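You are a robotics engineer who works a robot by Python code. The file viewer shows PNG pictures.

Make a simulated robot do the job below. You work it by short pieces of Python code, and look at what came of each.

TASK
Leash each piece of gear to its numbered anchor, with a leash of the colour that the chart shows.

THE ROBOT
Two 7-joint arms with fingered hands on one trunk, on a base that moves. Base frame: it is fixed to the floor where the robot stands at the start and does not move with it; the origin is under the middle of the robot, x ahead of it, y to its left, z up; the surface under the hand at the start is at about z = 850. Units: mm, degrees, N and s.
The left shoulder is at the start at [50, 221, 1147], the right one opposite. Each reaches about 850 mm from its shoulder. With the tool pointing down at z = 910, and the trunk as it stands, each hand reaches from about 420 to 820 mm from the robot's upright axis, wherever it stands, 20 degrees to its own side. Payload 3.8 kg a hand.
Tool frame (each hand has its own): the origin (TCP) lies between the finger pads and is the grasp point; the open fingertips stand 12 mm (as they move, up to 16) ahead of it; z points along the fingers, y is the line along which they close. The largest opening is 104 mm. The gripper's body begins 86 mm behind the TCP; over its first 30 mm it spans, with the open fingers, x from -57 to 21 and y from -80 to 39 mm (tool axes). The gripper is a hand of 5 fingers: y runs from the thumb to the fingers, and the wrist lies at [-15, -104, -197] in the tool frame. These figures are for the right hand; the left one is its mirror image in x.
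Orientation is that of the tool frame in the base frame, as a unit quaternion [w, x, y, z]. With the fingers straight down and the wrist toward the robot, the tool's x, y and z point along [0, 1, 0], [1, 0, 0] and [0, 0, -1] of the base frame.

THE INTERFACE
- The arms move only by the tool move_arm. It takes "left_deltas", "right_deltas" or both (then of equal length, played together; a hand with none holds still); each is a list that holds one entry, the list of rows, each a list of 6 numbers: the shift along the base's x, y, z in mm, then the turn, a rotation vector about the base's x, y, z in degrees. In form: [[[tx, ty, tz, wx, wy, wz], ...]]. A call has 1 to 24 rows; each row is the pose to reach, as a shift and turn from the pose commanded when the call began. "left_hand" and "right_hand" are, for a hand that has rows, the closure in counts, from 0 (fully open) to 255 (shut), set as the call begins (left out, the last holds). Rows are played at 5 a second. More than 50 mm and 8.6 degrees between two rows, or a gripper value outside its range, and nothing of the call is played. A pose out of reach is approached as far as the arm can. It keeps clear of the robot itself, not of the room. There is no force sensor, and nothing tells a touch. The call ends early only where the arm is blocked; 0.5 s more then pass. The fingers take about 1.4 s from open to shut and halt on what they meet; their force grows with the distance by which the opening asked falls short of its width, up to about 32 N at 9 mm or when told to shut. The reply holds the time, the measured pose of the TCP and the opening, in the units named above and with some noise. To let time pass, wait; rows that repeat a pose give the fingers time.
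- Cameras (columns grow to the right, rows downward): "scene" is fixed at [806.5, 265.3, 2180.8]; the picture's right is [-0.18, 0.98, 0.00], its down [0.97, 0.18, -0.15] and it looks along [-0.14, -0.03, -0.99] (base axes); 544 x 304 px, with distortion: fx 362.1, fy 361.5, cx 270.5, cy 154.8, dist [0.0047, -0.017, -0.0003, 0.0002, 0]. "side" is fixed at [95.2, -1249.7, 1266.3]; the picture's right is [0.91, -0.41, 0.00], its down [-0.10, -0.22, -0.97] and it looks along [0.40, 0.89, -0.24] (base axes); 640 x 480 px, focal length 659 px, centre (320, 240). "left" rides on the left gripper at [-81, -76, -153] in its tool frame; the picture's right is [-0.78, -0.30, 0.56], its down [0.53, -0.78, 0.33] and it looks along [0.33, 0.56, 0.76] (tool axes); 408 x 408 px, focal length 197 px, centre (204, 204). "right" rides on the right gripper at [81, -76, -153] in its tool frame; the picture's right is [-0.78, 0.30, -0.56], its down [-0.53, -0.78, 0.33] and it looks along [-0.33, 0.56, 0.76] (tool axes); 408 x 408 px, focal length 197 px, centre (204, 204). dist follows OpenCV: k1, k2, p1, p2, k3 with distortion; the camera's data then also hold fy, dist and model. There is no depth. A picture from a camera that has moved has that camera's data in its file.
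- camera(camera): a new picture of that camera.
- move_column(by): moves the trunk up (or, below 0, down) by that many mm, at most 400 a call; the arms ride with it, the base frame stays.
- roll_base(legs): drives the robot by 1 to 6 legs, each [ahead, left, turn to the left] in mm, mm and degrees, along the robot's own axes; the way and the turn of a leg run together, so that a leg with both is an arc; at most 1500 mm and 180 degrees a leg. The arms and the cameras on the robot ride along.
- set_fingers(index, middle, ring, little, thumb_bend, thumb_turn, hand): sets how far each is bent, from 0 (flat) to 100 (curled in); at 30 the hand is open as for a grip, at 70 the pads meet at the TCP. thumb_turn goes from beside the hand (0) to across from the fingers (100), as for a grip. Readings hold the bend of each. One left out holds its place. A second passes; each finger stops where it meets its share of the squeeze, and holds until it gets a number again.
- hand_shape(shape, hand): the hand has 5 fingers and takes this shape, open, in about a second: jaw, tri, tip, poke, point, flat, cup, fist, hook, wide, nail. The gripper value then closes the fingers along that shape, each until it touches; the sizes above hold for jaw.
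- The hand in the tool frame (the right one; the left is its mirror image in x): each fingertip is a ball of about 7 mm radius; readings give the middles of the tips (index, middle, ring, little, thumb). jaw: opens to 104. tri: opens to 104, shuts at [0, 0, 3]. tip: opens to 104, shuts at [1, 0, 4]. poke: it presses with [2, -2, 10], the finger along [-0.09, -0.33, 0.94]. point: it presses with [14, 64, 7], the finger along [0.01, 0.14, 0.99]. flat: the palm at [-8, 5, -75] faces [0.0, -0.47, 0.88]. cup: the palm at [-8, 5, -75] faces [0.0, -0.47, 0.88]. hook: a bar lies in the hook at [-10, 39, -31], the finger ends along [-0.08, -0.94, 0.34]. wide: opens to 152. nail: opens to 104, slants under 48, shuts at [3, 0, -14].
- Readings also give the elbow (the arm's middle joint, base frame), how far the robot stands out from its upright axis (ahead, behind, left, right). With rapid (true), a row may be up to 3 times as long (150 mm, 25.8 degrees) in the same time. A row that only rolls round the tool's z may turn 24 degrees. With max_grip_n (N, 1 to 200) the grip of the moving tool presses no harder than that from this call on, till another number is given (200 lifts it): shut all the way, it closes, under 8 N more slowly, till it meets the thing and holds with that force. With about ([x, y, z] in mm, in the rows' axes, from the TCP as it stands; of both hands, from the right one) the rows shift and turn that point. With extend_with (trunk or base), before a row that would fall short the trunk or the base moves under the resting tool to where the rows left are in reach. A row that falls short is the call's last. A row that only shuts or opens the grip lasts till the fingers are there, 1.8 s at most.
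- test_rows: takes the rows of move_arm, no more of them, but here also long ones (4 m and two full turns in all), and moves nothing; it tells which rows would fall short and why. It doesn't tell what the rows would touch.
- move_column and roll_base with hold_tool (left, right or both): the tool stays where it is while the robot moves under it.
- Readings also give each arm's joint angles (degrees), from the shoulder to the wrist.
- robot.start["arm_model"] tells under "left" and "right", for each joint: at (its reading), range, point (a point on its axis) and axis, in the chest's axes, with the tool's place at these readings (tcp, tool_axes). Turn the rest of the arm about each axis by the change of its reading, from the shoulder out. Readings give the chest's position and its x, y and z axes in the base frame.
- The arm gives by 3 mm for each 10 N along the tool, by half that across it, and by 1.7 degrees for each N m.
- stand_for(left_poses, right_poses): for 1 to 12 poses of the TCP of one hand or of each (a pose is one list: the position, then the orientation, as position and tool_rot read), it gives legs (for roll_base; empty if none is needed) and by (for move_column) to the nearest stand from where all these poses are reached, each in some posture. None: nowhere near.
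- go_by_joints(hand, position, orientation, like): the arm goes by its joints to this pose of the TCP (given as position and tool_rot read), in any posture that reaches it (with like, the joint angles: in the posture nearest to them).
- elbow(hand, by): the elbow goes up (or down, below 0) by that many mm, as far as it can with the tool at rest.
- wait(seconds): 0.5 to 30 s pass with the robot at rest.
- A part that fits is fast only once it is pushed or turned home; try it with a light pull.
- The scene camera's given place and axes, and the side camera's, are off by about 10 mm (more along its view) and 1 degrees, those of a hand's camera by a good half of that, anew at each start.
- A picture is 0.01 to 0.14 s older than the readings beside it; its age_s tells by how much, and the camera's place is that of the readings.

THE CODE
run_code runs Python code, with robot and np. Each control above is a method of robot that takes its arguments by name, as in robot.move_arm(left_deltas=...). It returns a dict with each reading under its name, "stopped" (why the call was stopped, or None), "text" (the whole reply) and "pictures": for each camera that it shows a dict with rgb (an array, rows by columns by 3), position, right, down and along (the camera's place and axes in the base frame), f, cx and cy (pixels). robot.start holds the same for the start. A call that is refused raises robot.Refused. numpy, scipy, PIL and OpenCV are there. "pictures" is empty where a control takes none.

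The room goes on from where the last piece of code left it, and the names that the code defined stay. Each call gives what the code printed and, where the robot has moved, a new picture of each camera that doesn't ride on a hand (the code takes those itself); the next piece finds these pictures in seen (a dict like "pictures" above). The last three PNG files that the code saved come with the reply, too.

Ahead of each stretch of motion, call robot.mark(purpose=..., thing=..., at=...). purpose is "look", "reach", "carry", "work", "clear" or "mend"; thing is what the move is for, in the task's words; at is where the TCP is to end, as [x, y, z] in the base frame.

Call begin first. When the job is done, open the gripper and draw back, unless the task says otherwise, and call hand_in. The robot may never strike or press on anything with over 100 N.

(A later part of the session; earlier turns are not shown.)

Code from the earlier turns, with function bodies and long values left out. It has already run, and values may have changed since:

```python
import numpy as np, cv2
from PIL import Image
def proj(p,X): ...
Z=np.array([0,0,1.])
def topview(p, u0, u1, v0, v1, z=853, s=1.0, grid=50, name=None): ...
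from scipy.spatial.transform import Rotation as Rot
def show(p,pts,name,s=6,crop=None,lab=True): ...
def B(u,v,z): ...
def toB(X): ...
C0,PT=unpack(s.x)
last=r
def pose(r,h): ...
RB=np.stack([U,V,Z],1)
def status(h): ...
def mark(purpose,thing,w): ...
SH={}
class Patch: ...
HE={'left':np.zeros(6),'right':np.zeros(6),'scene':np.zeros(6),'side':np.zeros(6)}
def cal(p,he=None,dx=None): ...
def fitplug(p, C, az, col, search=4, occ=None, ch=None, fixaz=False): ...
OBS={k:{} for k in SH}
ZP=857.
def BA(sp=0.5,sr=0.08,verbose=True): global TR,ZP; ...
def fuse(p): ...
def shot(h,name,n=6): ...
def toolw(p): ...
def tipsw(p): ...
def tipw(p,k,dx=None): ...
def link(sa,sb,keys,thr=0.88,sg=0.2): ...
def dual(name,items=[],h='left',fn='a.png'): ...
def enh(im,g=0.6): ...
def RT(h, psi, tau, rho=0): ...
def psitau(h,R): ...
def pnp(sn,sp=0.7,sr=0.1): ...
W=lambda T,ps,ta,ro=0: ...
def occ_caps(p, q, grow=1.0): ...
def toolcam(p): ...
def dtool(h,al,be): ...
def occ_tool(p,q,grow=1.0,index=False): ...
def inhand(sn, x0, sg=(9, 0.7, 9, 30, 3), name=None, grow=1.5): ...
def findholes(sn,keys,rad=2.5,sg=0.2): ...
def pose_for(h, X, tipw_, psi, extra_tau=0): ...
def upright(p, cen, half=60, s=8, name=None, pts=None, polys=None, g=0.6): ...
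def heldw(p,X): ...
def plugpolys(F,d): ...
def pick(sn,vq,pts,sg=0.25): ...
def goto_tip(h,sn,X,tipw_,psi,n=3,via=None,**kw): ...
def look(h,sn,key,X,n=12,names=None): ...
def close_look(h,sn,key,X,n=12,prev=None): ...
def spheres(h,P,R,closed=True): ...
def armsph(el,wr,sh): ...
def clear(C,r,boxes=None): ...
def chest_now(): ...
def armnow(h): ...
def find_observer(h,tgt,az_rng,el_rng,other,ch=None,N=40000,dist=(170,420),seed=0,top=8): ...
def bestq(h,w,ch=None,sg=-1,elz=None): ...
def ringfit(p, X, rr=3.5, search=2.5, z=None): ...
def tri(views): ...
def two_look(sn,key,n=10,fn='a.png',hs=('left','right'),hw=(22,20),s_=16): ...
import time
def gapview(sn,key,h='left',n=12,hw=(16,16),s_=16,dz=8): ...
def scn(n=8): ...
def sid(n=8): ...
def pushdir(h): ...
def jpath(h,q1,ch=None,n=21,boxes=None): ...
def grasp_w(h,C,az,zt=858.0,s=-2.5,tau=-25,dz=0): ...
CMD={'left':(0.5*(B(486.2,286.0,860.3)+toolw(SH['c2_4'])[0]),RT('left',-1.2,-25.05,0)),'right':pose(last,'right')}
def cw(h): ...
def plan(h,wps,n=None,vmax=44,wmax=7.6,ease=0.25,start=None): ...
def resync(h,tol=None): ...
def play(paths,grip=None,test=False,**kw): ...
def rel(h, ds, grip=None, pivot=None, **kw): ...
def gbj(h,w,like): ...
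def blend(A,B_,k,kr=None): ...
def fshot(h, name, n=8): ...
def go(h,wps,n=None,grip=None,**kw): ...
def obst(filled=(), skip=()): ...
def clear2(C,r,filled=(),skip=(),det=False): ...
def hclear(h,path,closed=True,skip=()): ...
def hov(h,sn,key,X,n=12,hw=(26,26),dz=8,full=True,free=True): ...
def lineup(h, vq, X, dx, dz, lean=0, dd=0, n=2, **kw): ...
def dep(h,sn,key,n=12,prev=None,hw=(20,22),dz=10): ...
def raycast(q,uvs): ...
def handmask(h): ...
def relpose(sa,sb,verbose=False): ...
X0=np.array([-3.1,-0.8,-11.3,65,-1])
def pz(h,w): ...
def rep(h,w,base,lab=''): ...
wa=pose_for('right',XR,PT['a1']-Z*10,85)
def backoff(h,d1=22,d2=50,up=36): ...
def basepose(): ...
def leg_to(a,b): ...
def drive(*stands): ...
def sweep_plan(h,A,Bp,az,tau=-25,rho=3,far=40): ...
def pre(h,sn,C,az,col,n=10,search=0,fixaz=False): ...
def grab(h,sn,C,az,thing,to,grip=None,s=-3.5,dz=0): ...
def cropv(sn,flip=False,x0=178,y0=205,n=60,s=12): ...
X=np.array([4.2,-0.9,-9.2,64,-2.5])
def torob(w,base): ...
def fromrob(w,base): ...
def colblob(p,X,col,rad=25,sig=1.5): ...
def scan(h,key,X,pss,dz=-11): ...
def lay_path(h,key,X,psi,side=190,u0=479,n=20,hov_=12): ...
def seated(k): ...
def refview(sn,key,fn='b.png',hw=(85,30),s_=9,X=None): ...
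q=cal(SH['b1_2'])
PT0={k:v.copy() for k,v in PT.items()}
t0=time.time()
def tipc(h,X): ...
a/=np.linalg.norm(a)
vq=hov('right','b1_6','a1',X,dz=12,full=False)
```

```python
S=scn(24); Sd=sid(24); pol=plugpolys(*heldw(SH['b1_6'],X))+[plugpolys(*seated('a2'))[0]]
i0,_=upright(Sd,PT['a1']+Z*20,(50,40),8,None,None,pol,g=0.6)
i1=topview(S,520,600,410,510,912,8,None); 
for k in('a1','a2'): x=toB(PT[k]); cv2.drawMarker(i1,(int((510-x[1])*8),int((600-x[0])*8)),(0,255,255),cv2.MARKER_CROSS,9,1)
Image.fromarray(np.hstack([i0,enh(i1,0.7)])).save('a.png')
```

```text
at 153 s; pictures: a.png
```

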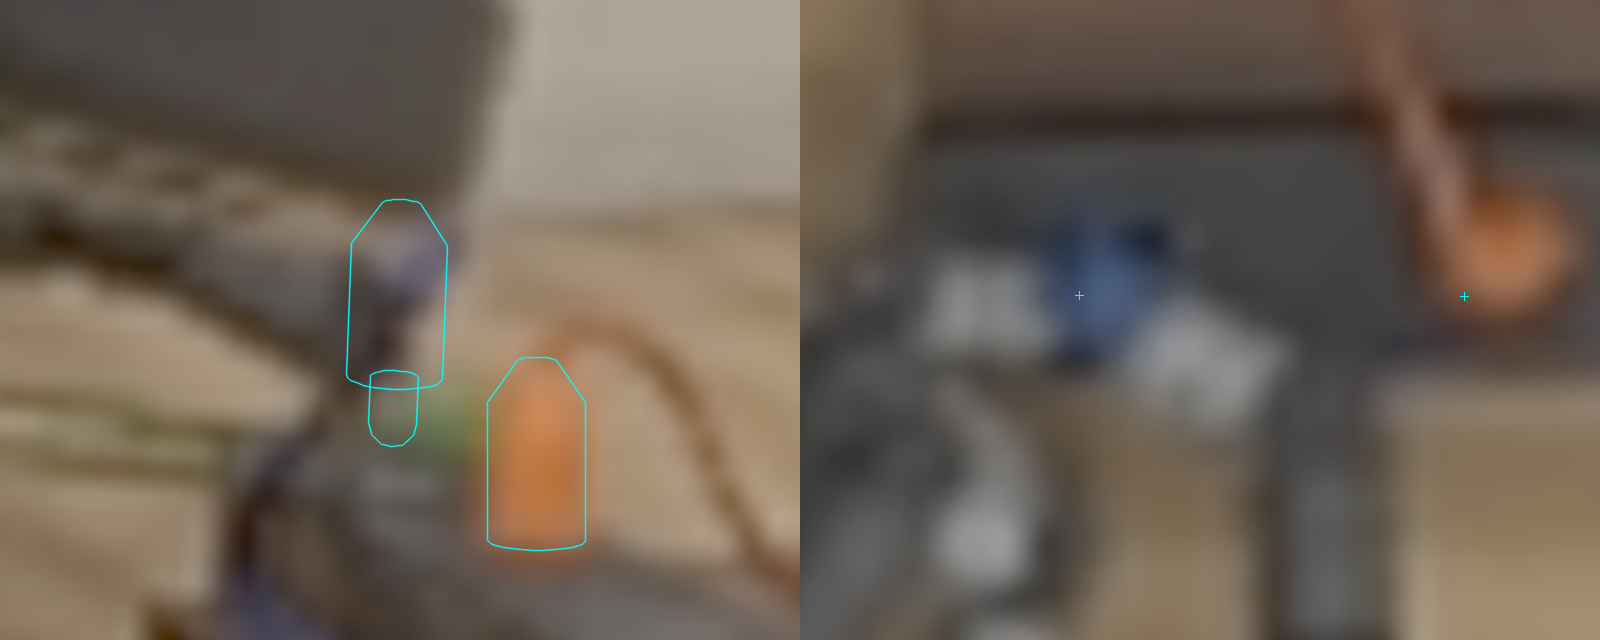

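```python
ob=find_observer('left',PT['a1']+Z*12,(62,125),(4,35),armnow('right'),N=30000,dist=(150,330),top=8)
status('left')
```

```text
mm/px 0.66 [ 637.  507. 1039.] [-97.  74.  -3. 123.  35. 185.] [354.  72.] q [ 54.  43. -30.  82. -67.  53.  45.] el [ 150.  622. 1013.]
mm/px 0.70 [661. 562. 997.] [-91.  67. -14. 115.  22. 190.] [312.  53.] q [ 65.  46. -49.  65. -44.  49.  40.] el [ 162.  633. 1049.]
mm/px 0.71 [ 673.  526. 1009.] [-105.   70.   -4.  103.   27.  191.] [300.  46.] q [ 74.  38. -53.  53. -45.  63.  29.] el [ 204.  612. 1068.]
mm/px 0.74 [658. 575. 960.] [-68.  35. -27. 122.  33. 194.] [354. 119.] q [ 69.  43. -50.  58. -56.  52.  79.] el [ 180.  625. 1055.]
mm/px 0.74 [692. 593. 958.] [-87.  72.  35. 103.  23. 212.] [85. 35.] q [ 70.  44. -56.  70. -92.  42.  42.] el [ 178.  627. 1057.]
mm/px 0.75 [683. 556. 991.] [-91.  56.  -3. 107.  34. 203.] [301.  44.] q [ 78.  39. -56.  54. -60.  58.  52.] el [ 208.  613. 1081.]
mm/px 0.77 [ 579.  484. 1055.] [-127.   86.    5.  110.   29.  205.] [356. 108.] q [ 86.  53. -81.  68. -12.  74.  -3.] el [ 157.  654. 1114.]
mm/px 0.80 [661. 638. 937.] [-73.  86.  31. 111.   6. 231.] [38. 71.] q [ 52.  50. -44.  78. -90.  26.  36.] el [ 122.  639. 1019.]
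left t 153.1 pos [ 351.9  518.8 1120.2] psi,tau,roll [-7.4 10.   0. ] w 18.9 tips [-2.8, 16.9, -12.6] [-3.3, -17.9, -15.2] el [ -18.  680. 1217.] q [  3. 100.  37. 133.  95. -76.  26.]
at 153 s; pictures: none, as the robot has not moved
```

```python
r_=toB(vq['right']); a=toB(vq['along'])*[1,1,0]; a/=np.linalg.norm(a)
P,R=CMD['right']; tip=tipc('right',X)+RB@(-2.6*a+1.2*r_)
rv=-4*a+6*r_   # about +right: the pin swings away from the camera
print((Rot.from_rotvec(np.radians(rv)).apply([0,0,-1])@a).round(2))
mark('work','blue leash plug into anchor 1',pose_for('right',X,PT['a1']-Z*8,75))
sh=3.1*a+1.2*r_
rel('right',[(*(sh*0.6),*(rv*0.6)),(*(sh+[0,0,-1.5]),*rv),(*(sh+[0,0,-6.5]),*rv)],pivot=tip); status('right')
i0=dep('right','b1_7','a1',hw=(24,24))
```

```text
0.1
right t 154.1 pos [572.3 474.1 898.9] psi,tau,roll [75.4 69.4 -5.1] w 2.3 tips [11.1, 6.5, -13.1] [0.7, -13.1, -13.9] el [ 370.   87. 1020.] q [ 72.  -5. -92.  74. -14. -68.  19.]
b1_7 lag(read-cmd) [-1.4  0.8  1.7] w 2.3 [11.1, 6.5, -13.1] [0.7, -13.1, -13.9]
at 154 s; pictures: scene, side, a.png
```

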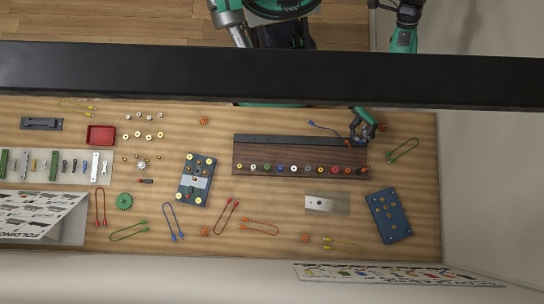

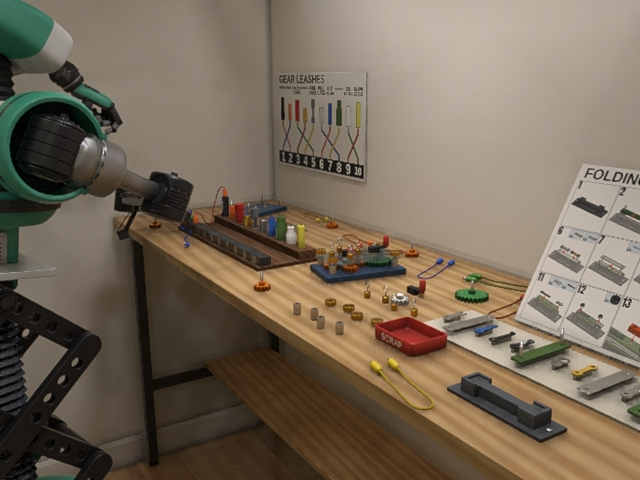

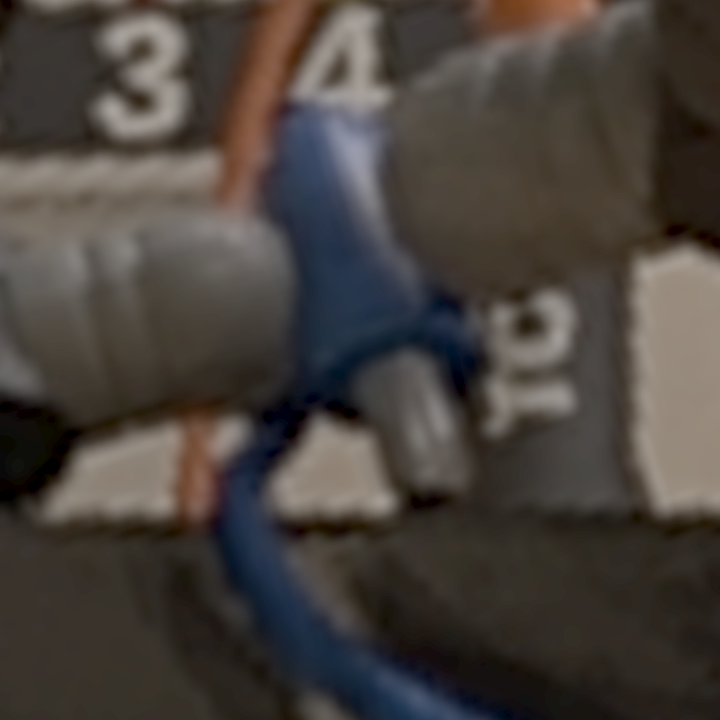

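```python
print(cw('right'))
wd=(478,455,849.5,25,0,0)
pl=plan('right',[(560,474,915,75,66,-4),(515,468,915,62,48,0),(484,458,880,38,15,0),wd],n=16)
print(hclear('right',pl)); rep('right',wd,tuple(basepose().round())); play({'right':pl},test=True)
L=armnow('left'); print([round((np.linalg.norm(spheres('right',P,R)[0][:,None]-L[0][None],axis=2)-spheres('right',P,R)[1][:,None]-L[1][None]).min()) for P,R in pl])
```

```text
(np.float64(573.7064805756038), np.float64(473.59767757040396), np.float64(896.810827305821), np.float64(75.5827251165118), np.float64(69.32976221512205), np.float64(-5.001487973085431))
[ 6. 12. 27. 38. 46. 51. 53. 52. 50. 43. 35. 27. 16.  8.  4.  4.]
 (np.float64(33.0), np.float64(171.0), np.float64(15.0)) r q[74, 0, -81, 83, 30, -82, 71] m22 el[391, 68, 1032] wr[390, 397, 1047] | q[86, 0, -94, 83, -138, 75, -100] m23 el[408, 71, 1086] wr[390, 397, 1047]
16 rows: every row is in reach
[134, 119, 99, 79, 60, 46, 38, 34, 36, 42, 49, 60, 73, 84, 89, 90]
at 154 s; pictures: scene, side
```

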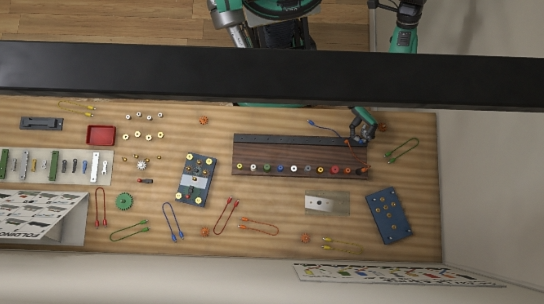

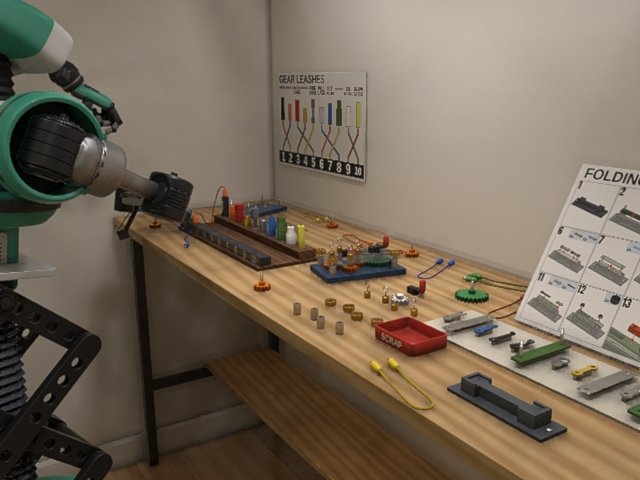

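```python
wd=(478,455,852,25,0,0)
mark('mend','twisted plug of the blue leash',wd)
pl=plan('right',[(560,474,915,75,66,-4),(515,468,915,62,48,0),(484,458,880,38,15,0),wd],n=16)
play({'right':pl},grip={'right':255},max_grip_n=4); status('right')
p=fshot('right','b1_8',6)
rel('right',[(0,0,0)],grip=188); status('right')
p2=fshot('right','b1_9',6)
Image.fromarray(np.hstack([cv2.resize(x['rgb'],None,fx=2,fy=2,interpolation=cv2.INTER_CUBIC) for x in(p,p2)])).save('a.png')
topview(cal(p2),430,560,380,520,857,6,20,'b.png');
```

```text
right t 157.5 pos [477.5 453.3 852.8] psi,tau,roll [25.   0.2 -0.1] w 2.0 tips [4.4, 6.3, -12.0] [1.6, -13.4, -14.2] el [ 393.   65. 1050.] q [ 77.  -0. -85.  82.  34. -80.  73.]
b1_8 read-cmd [-0.7 -1.3  0.8]
right t 159.2 pos [477.5 453.3 852.8] psi,tau,roll [25.   0.4 -0.1] w 28.2 tips [1.6, 20.9, -14.6] [2.5, -21.6, -15.0] el [ 393.   65. 1050.] q [ 77.  -0. -85.  82.  34. -80.  73.]
b1_9 read-cmd [-0.5 -0.9  0.6]
at 159 s; pictures: scene, side, a.png, b.png
```

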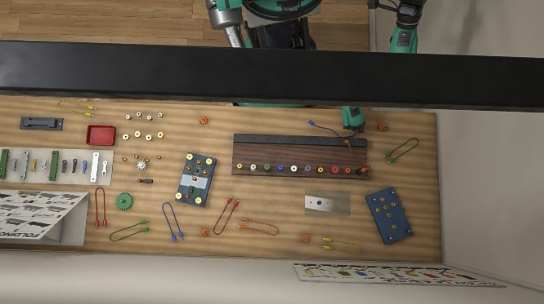

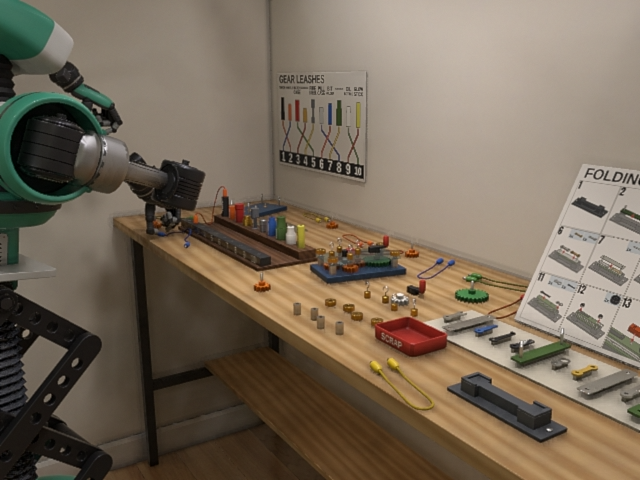

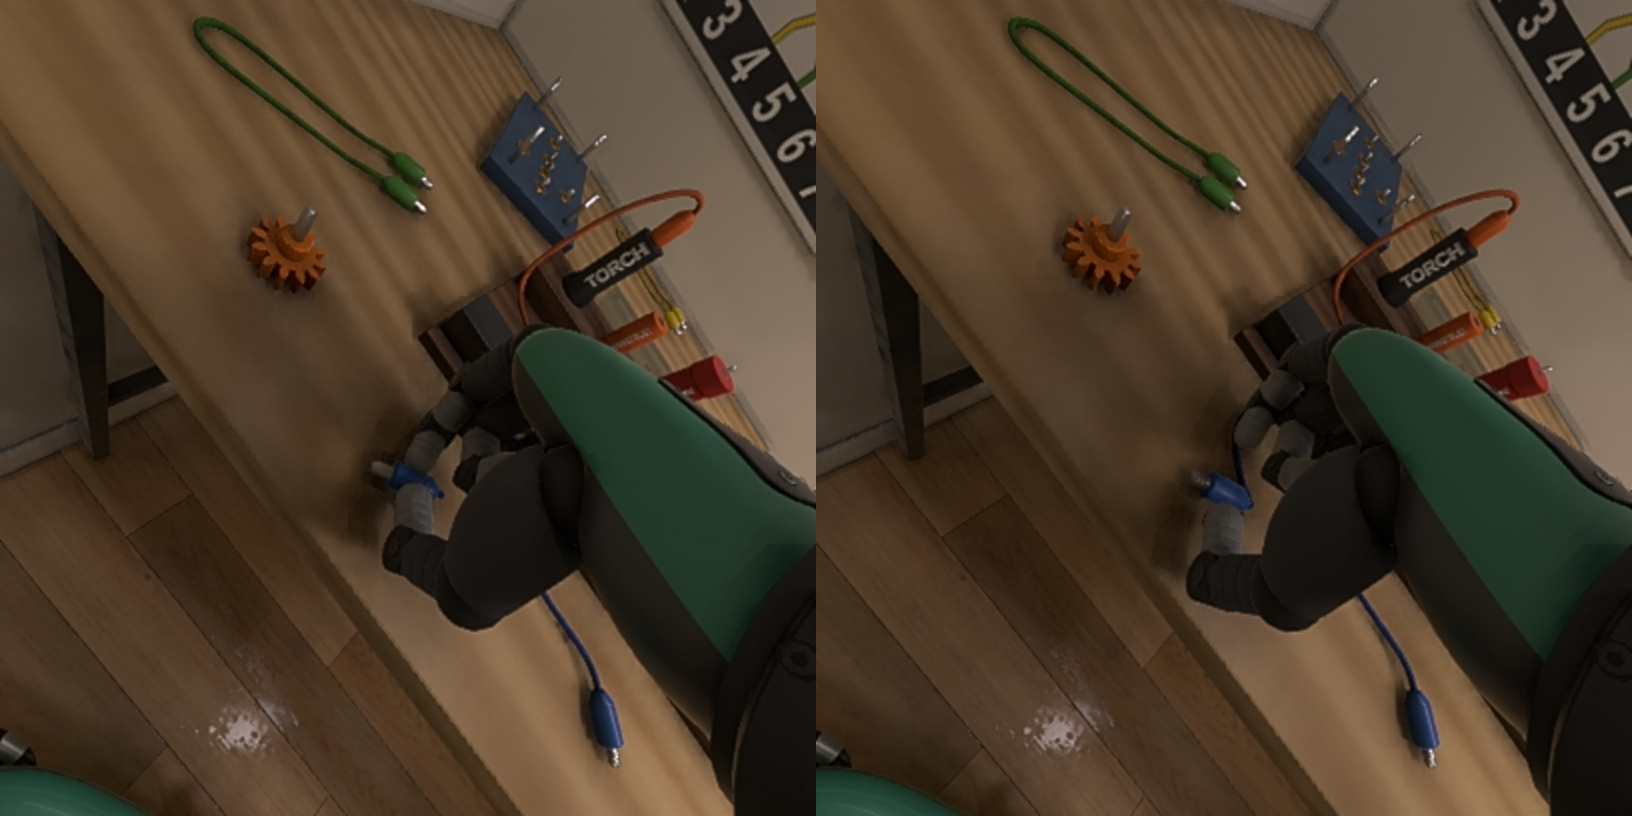

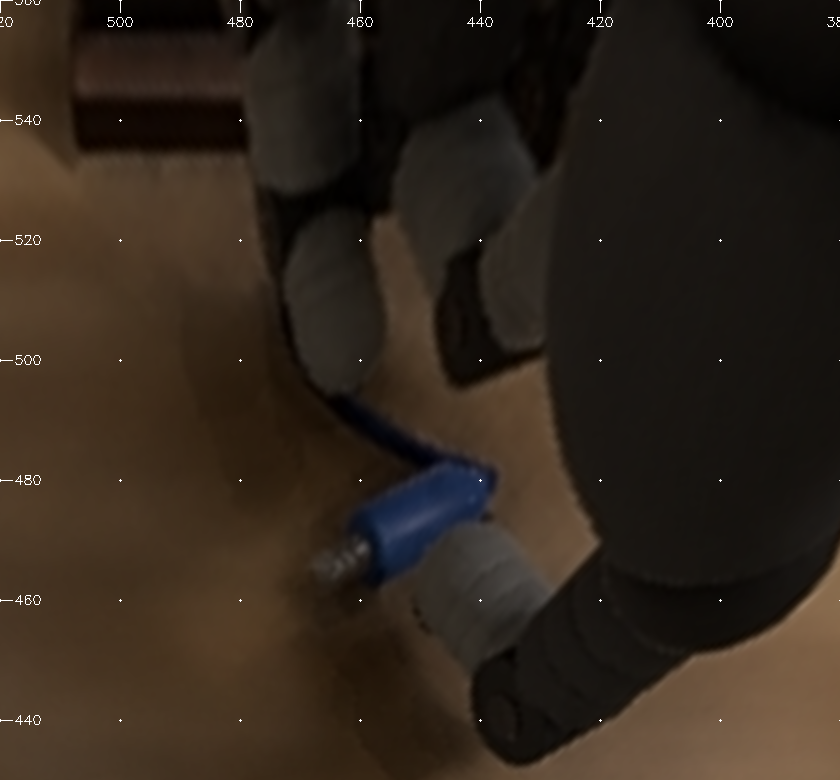

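```python
p=SH['b1_9']; q=cal(p); C,az,e=fitplug(q,B(473,451,ZP),118,'b',0,occ=occ_caps(p,q,1.0)); print(toB(C),az,e)
w0=grasp_w('right',C,az,zt=861.3,s=-1,tau=0); C1=B(472,494,ZP); w1=grasp_w('right',C1,105,zt=860.5,s=-1,tau=-25); print(np.round([w0,w1],1))
rep('right',w1,tuple(basepose().round()))
pl=plan('right',[w1],n=6,start=(B(*w0[:3]),RT('right',*w0[3:]))); print(hclear('right',pl))
print([round((np.linalg.norm(spheres('right',P,R)[0][:,None]-L[0][None],axis=2)-spheres('right',P,R)[1][:,None]-L[1][None]).min()) for P,R in pl])
go('right',[w0],n=2)
rel('right',[(0,0,0)],grip=255,max_grip_n=3); status('right')
if last['right_grip_width']>9: rel('right',[(0,0,0)]*3); status('right')
play({'right':pl}); status('right')
p=fshot('right','b1_10',6); topview(cal(p),430,560,400,540,857,6,20,'b.png');
```

```text
[474.64 449.19 856.98] 120.63972422942066 0.18305552136788905
[[476.4 446.8 847.1  30.6   0.    0. ]
 [471.5 497.2 846.8  15.  -25.    0. ]]
 (np.float64(33.0), np.float64(171.0), np.float64(15.0)) r q[75, 4, -87, 85, 30, -64, 98] m27 el[399, 48, 1034] wr[396, 376, 1019] | q[92, 3, -105, 85, -138, 55, -68] m25 el[416, 60, 1109] wr[396, 376, 1019]
[1. 1. 1. 1. 0. 0.]
[100, 93, 89, 86, 85, 85]
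right t 162.2 pos [476.  447.7 847.1] psi,tau,roll [30.4  0.1 -0.2] w 6.6 tips [3.8, 9.4, -14.3] [1.7, -12.3, -15.0] el [ 397.   53. 1044.] q [ 77.   3. -85.  85.  34. -77.  69.]
right t 163.6 pos [471.7 497.3 847.4] psi,tau,roll [ 15.1 -25.    0.2] w 8.0 tips [3.8, 9.4, -14.3] [2.5, -13.9, -16.5] el [ 377.   50. 1011.] q [ 68.   3. -79.  84.  26. -66.  91.]
b1_10 read-cmd [0.  0.6 1. ]
at 164 s; pictures: scene, side, b.png
```

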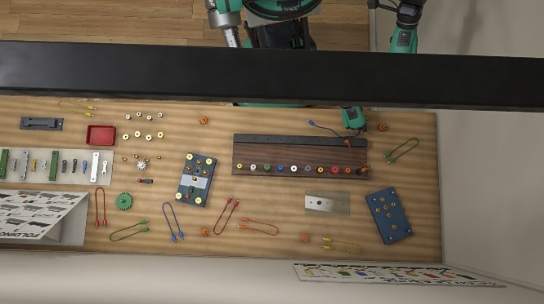

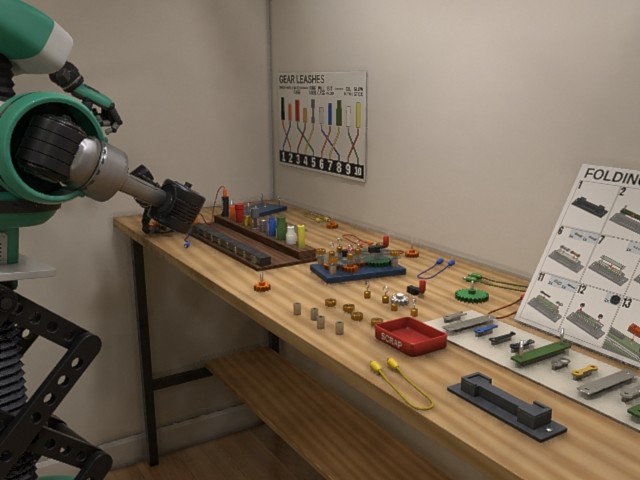

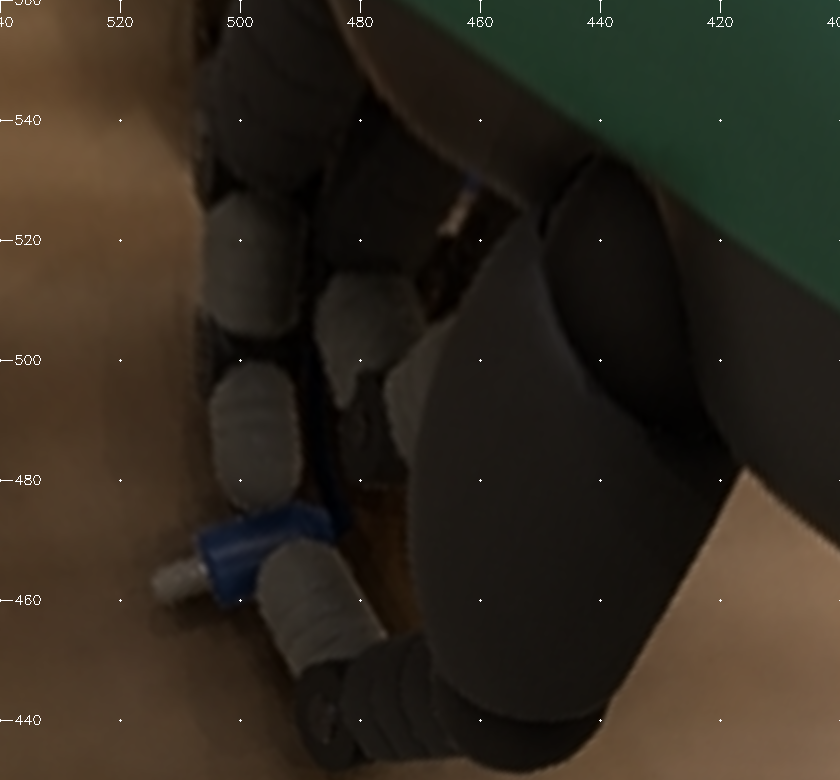

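```python
rel('right',[(0,0,0)],grip=205); status('right')
C,az=pre('right','b1_11',B(469,497,ZP),110,'b')
p=SH['b1_11']; Image.fromarray(enh(topview(cal(p),430,560,400,540,857,6,20),0.6)).save('b.png')
```

```text
right t 164.8 pos [472.2 498.3 847.4] psi,tau,roll [ 15.2 -24.8   0.2] w 21.3 tips [3.4, 18.0, -14.5] [2.4, -19.0, -15.9] el [ 377.   50. 1011.] q [ 68.   3. -79.  84.  26. -66.  90.]
b1_11 read-cmd [0.5 1.5 0.3]
plug [468.3 497.5 857. ] 109.8 rms 0.106 tips [489.8 499.6 861.7] [454.5 488.4 862.7]
at 165 s; pictures: scene, side, a.png, b.png
```

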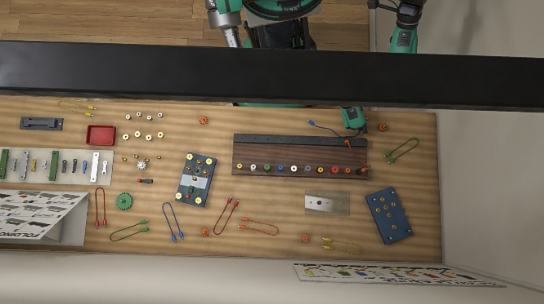

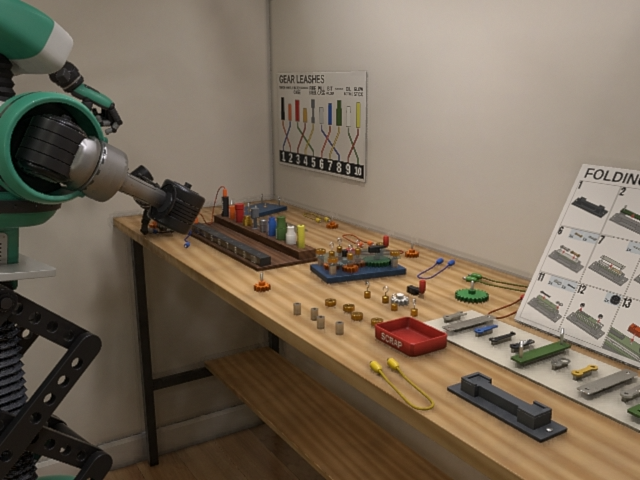

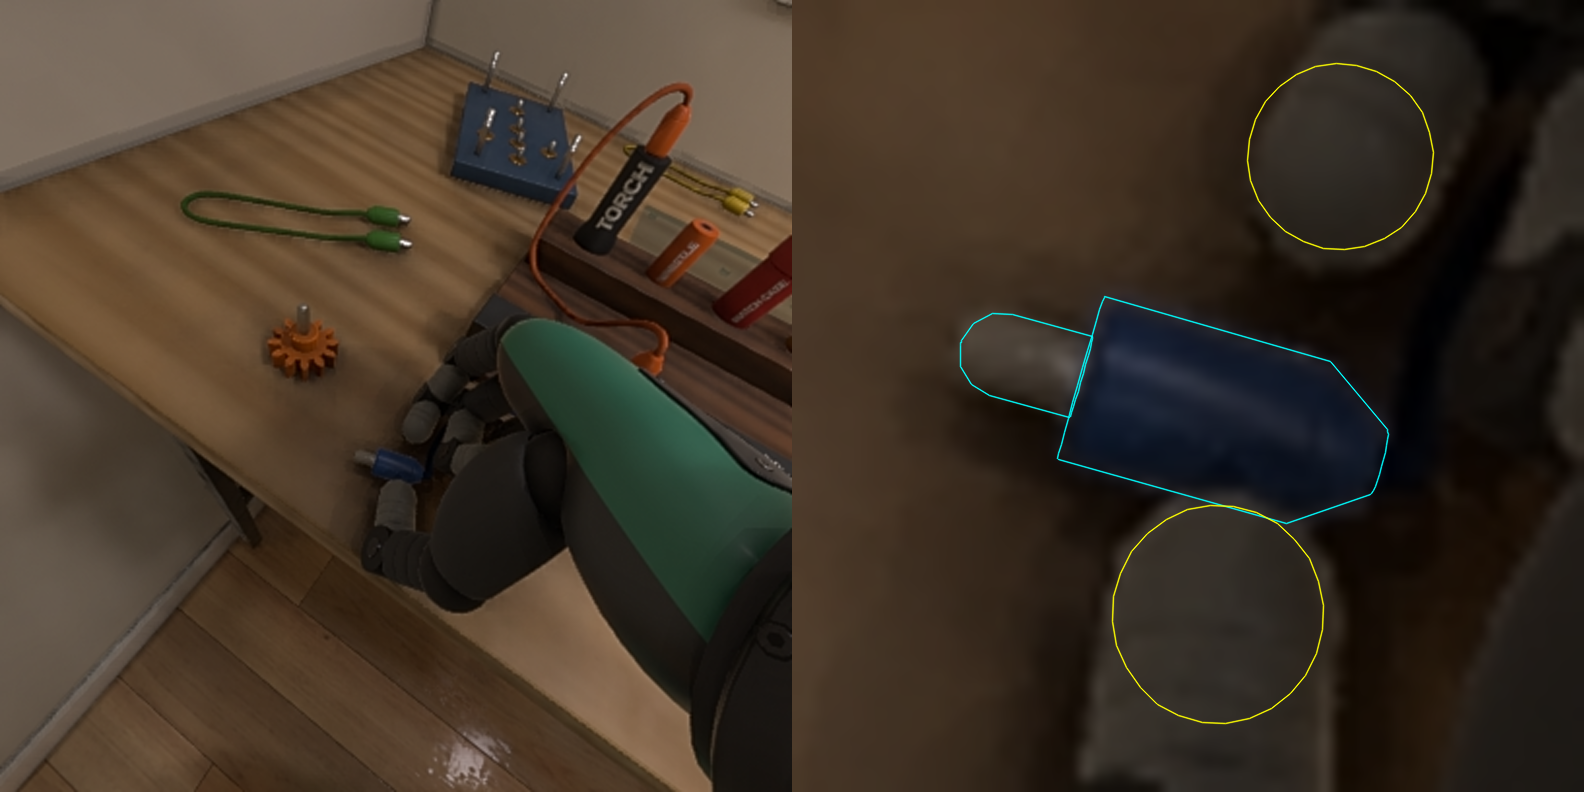

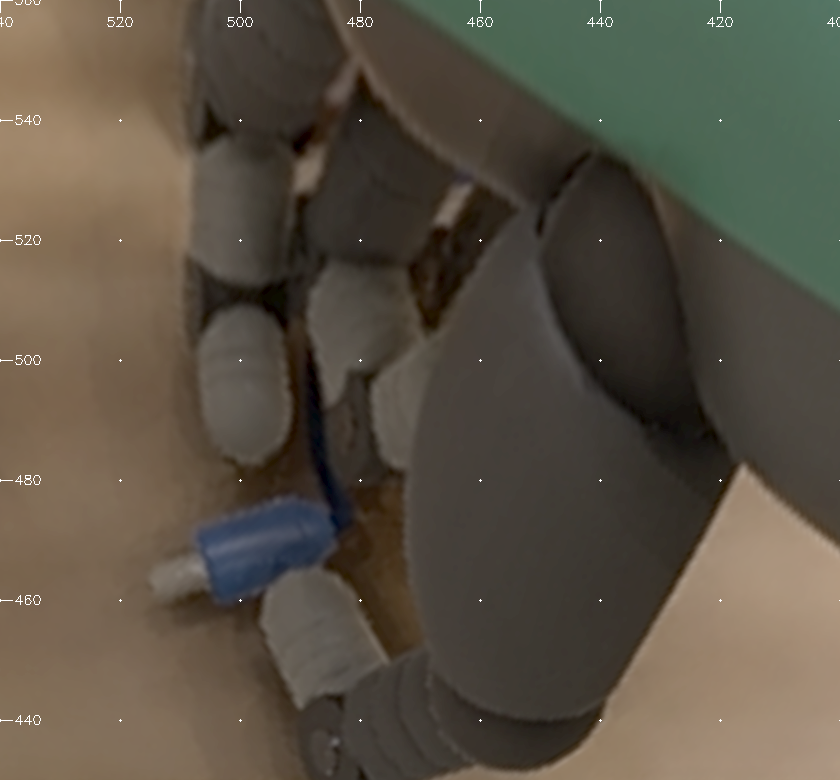

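```python
def grab(h,sn,C,az,thing,to,grip=None,s=-2.3,dz=None,n=None):
    w=grasp_w(h,C,az,s=s,dz=(0.4 if h=='right' else 0) if dz is None else dz)
    go(h,[w],n=n or (4 if grip else 3),grip=grip); status(h)
    rel(h,[(0,0,0)],grip=255,max_grip_n=5); status(h)
    for k in range(3):
        if last[h+'_grip_width']<8.6: break
        rel(h,[(0,0,0.6)]*2); status(h)
    SH[sn+'_at']=dict(C=C,az=az,cmd=CMD[h],read=pose(last,h)); P,R=CMD[h]; print('expected in hand',(R.T@(C-P)).round(1))
    if last[h+'_grip_width']>=8.6 or last[h+'_grip_width']<3: raise RuntimeError('grip not as expected')
    mark('carry',thing,to)
    rel(h,[(0,0,5),(0,0,12),(0,0,20),(0,0,28)]); status(h)
    p=fshot(h,sn); x0=X0*[1 if h=='left' else -1,1,1,1,1]
    X,im=inhand(sn,x0,sg=(2,0.5,2,3,3))
    Image.fromarray(np.hstack([cv2.resize(p['rgb'],(672,672),interpolation=cv2.INTER_CUBIC),enh(im,0.8)])).save('a.png')
    Image.fromarray(np.hstack([cropv('c2_5',h=='right',178 if h=='right' else 170),cropv(sn,False,178 if h=='right' else 170)])).save('b.png'); return X
mark('reach','plug of the blue leash',grasp_w('right',C,az))
X=grab('right','b1_12',C,az,'blue leash to anchor 1',wa,n=2)
```

```text
right t 165.6 pos [469.8 498.7 844.3] psi,tau,roll [ 19.3 -25.4  -0.1] w 21.6 tips [3.4, 18.0, -14.5] [3.5, -18.5, -16.3] el [ 382.   45. 1007.] q [ 68.   4. -79.  84.  28. -62.  86.]
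right t 166.3 pos [469.5 498.8 844.3] psi,tau,roll [ 19.3 -25.4  -0.1] w 11.0 tips [4.2, 10.9, -14.5] [2.8, -13.8, -15.3] el [ 382.   45. 1007.] q [ 68.   4. -79.  84.  28. -62.  86.]
right t 167.2 pos [467.6 499.4 845.6] psi,tau,roll [ 19.8 -25.2   0. ] w 7.3 tips [3.1, 9.8, -13.6] [1.8, -12.9, -14.9] el [ 382.   45. 1007.] q [ 68.   4. -79.  84.  28. -62.  86.]
expected in hand [  3.2  -0.3 -11.4]
right t 168.5 pos [466.4 499.5 872. ] psi,tau,roll [ 19.8 -25.1  -0. ] w 7.9 tips [3.1, 9.8, -13.6] [1.8, -12.9, -14.9] el [ 387.   45. 1021.] q [ 70.   4. -78.  86.  30. -65.  86.]
b1_12 read-cmd [-1.4  0.1 -1. ]
b1_12 C [  4.   -2.2 -12.4] al,be [68.  -4.3] ball [17.8 -3.3 -6.8] uv [189.3  232.88] [206.03 238.13] rms 0.119 w 7.9
at 168 s; pictures: scene, side, a.png, b.png
```

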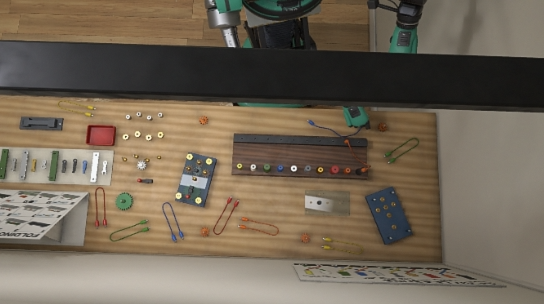

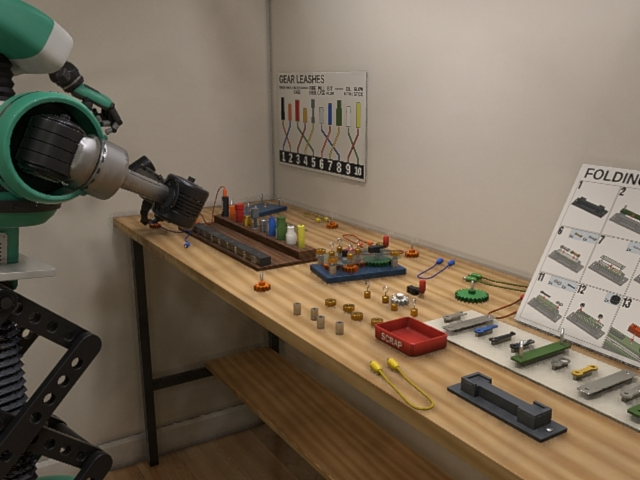

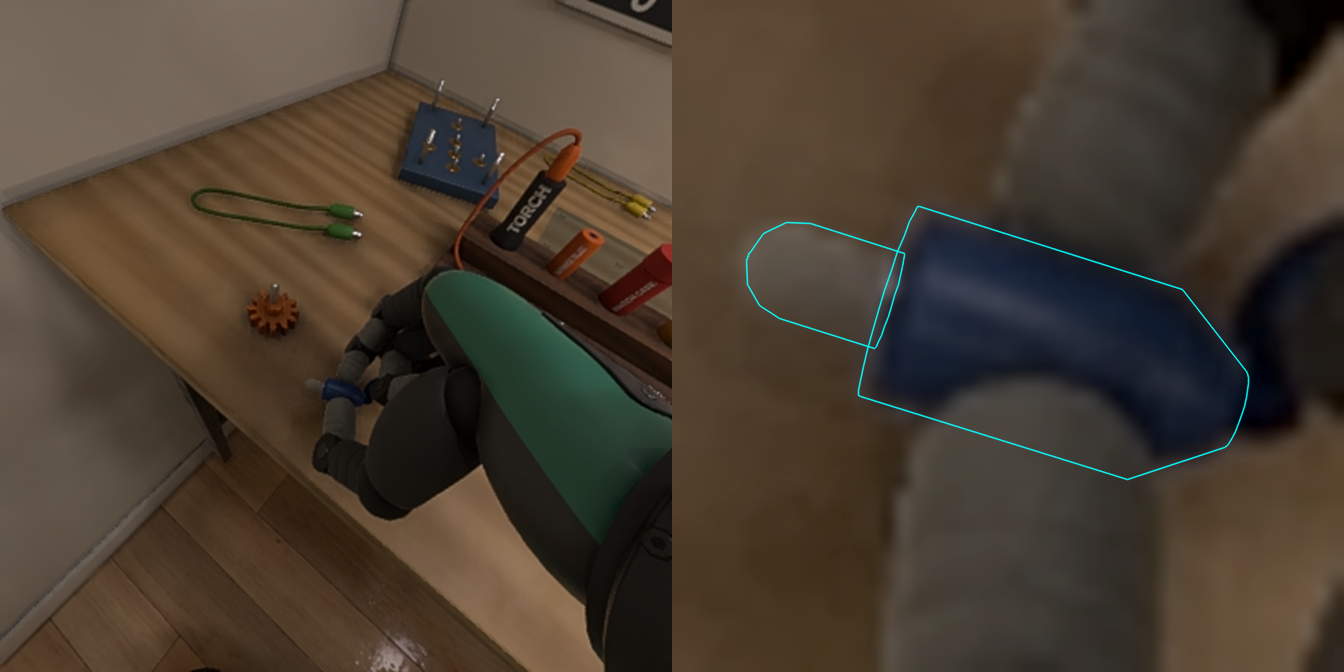

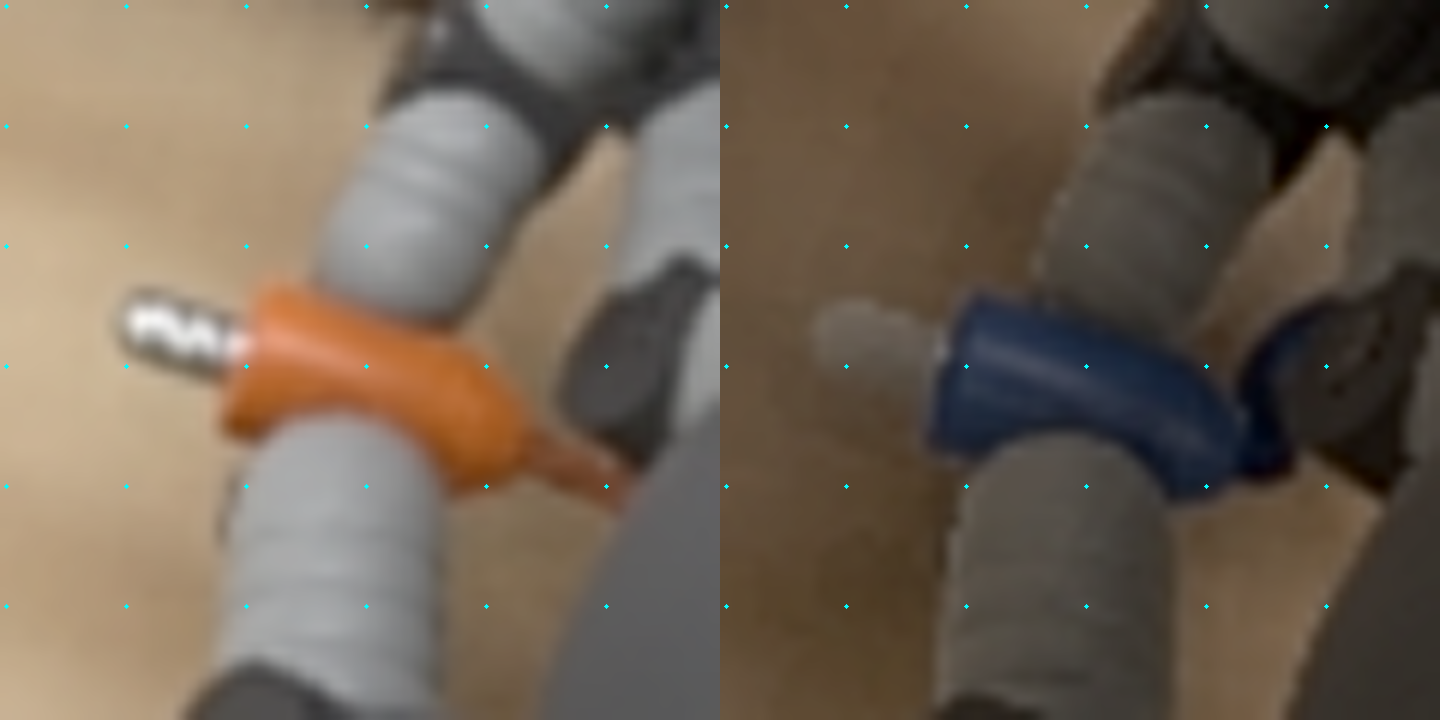

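```python
X=np.array([3.5,-1.0,-11.2,65.5,-2.5]); wh=pose_for('right',X,PT['a1']+Z*9,75); print(np.round(wh,1))
pl=plan('right',[(485,465,940,30,0,0),(545,400,985,52,32,0),(598,395,972,66,52,0),(603,445,950,73,62,-1),(592,471,925,75,65,-2),wh],n=24)
print(hclear('right',pl),len(pl)); play({'right':pl},test=True)
print([round((np.linalg.norm(spheres('right',P,R)[0][:,None]-L[0][None],axis=2)-spheres('right',P,R)[1][:,None]-L[1][None]).min()) for P,R in pl])
```

```text
[574.6 473.1 906.3  75.   65.5  -2.5]
[27. 30. 37. 44. 50. 61. 71. 78. 76. 75. 75. 75. 75. 72. 68. 65. 62. 54. 38. 17.  5.  5.  5.  5.] 24
24 rows: every row is in reach
[62, 59, 52, 41, 28, 18, 11, 10, 13, 22, 35, 50, 65, 72, 79, 87, 97, 100, 93, 94, 104, 111, 114, 114]
at 168 s; pictures: scene, side
```

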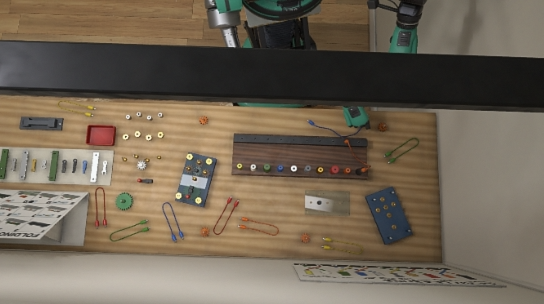

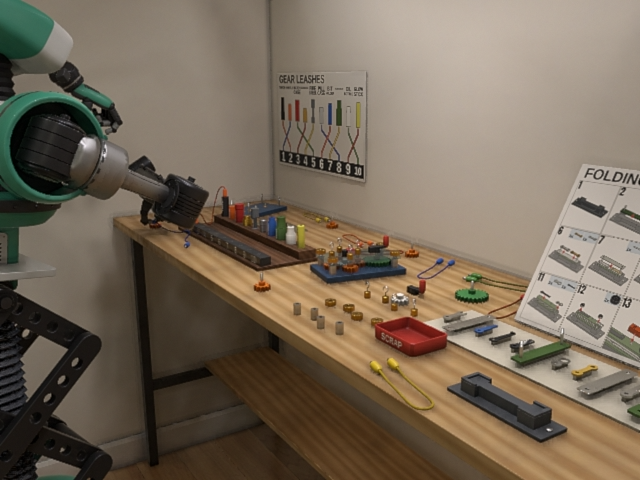

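```python
def harm(h,path,other):
    out=[]
    for P,R in path:
        C_,r_=spheres(h,P,R); out.append(round((np.linalg.norm(C_[:,None]-other[0][None],axis=2)-r_[:,None]-other[1][None]).min()))
    return out
pl=plan('right',[(490,455,915,30,-8,0),(545,395,965,52,26,0),(598,392,968,66,52,0),(603,445,950,73,62,-1),(581,471,931,75,65,-2),wh],n=24)
print(hclear('right',pl),len(pl),harm('right',pl,L))
assert min(harm('right',pl,L))>25
mark('carry','blue leash to anchor 1',pose_for('right',X,PT['a1']-Z*8,75))
play({'right':pl},grip={'right':255},max_grip_n=8); status('right')
vq=hov('right','b1_13','a1',X,dz=14,full=False); refview('b1_13','a1',hw=(90,36),X=X)
S=scn(); topview(S,420,720,230,560,860,3,50,'c.png');
```

```text
[27. 29. 35. 34. 35. 43. 48. 49. 50. 52. 56. 57. 56. 55. 55. 57. 58. 52. 36. 19.  9.  7.  5.  5.] 24 [62, 61, 56, 50, 45, 41, 41, 43, 49, 57, 67, 77, 88, 91, 92, 96, 102, 102, 94, 90, 99, 109, 113, 114]
right t 173.8 pos [575.2 474.1 906.1] psi,tau,roll [74.9 65.6 -2.6] w 6.2 tips [3.4, 9.4, -13.6] [1.8, -12.9, -14.9] el [ 389.   89. 1058.] q [ 80.  -5. -96.  75.  -1. -69.  21.]
b1_13 read-cmd [ 0.8  0.6 -0.4]
tip-hole [0.24 0.2  8.88] w 6.2 [3.4, 9.4, -13.6] [1.8, -12.9, -14.9]
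at 174 s; pictures: scene, side, a.png, b.png, c.png
```

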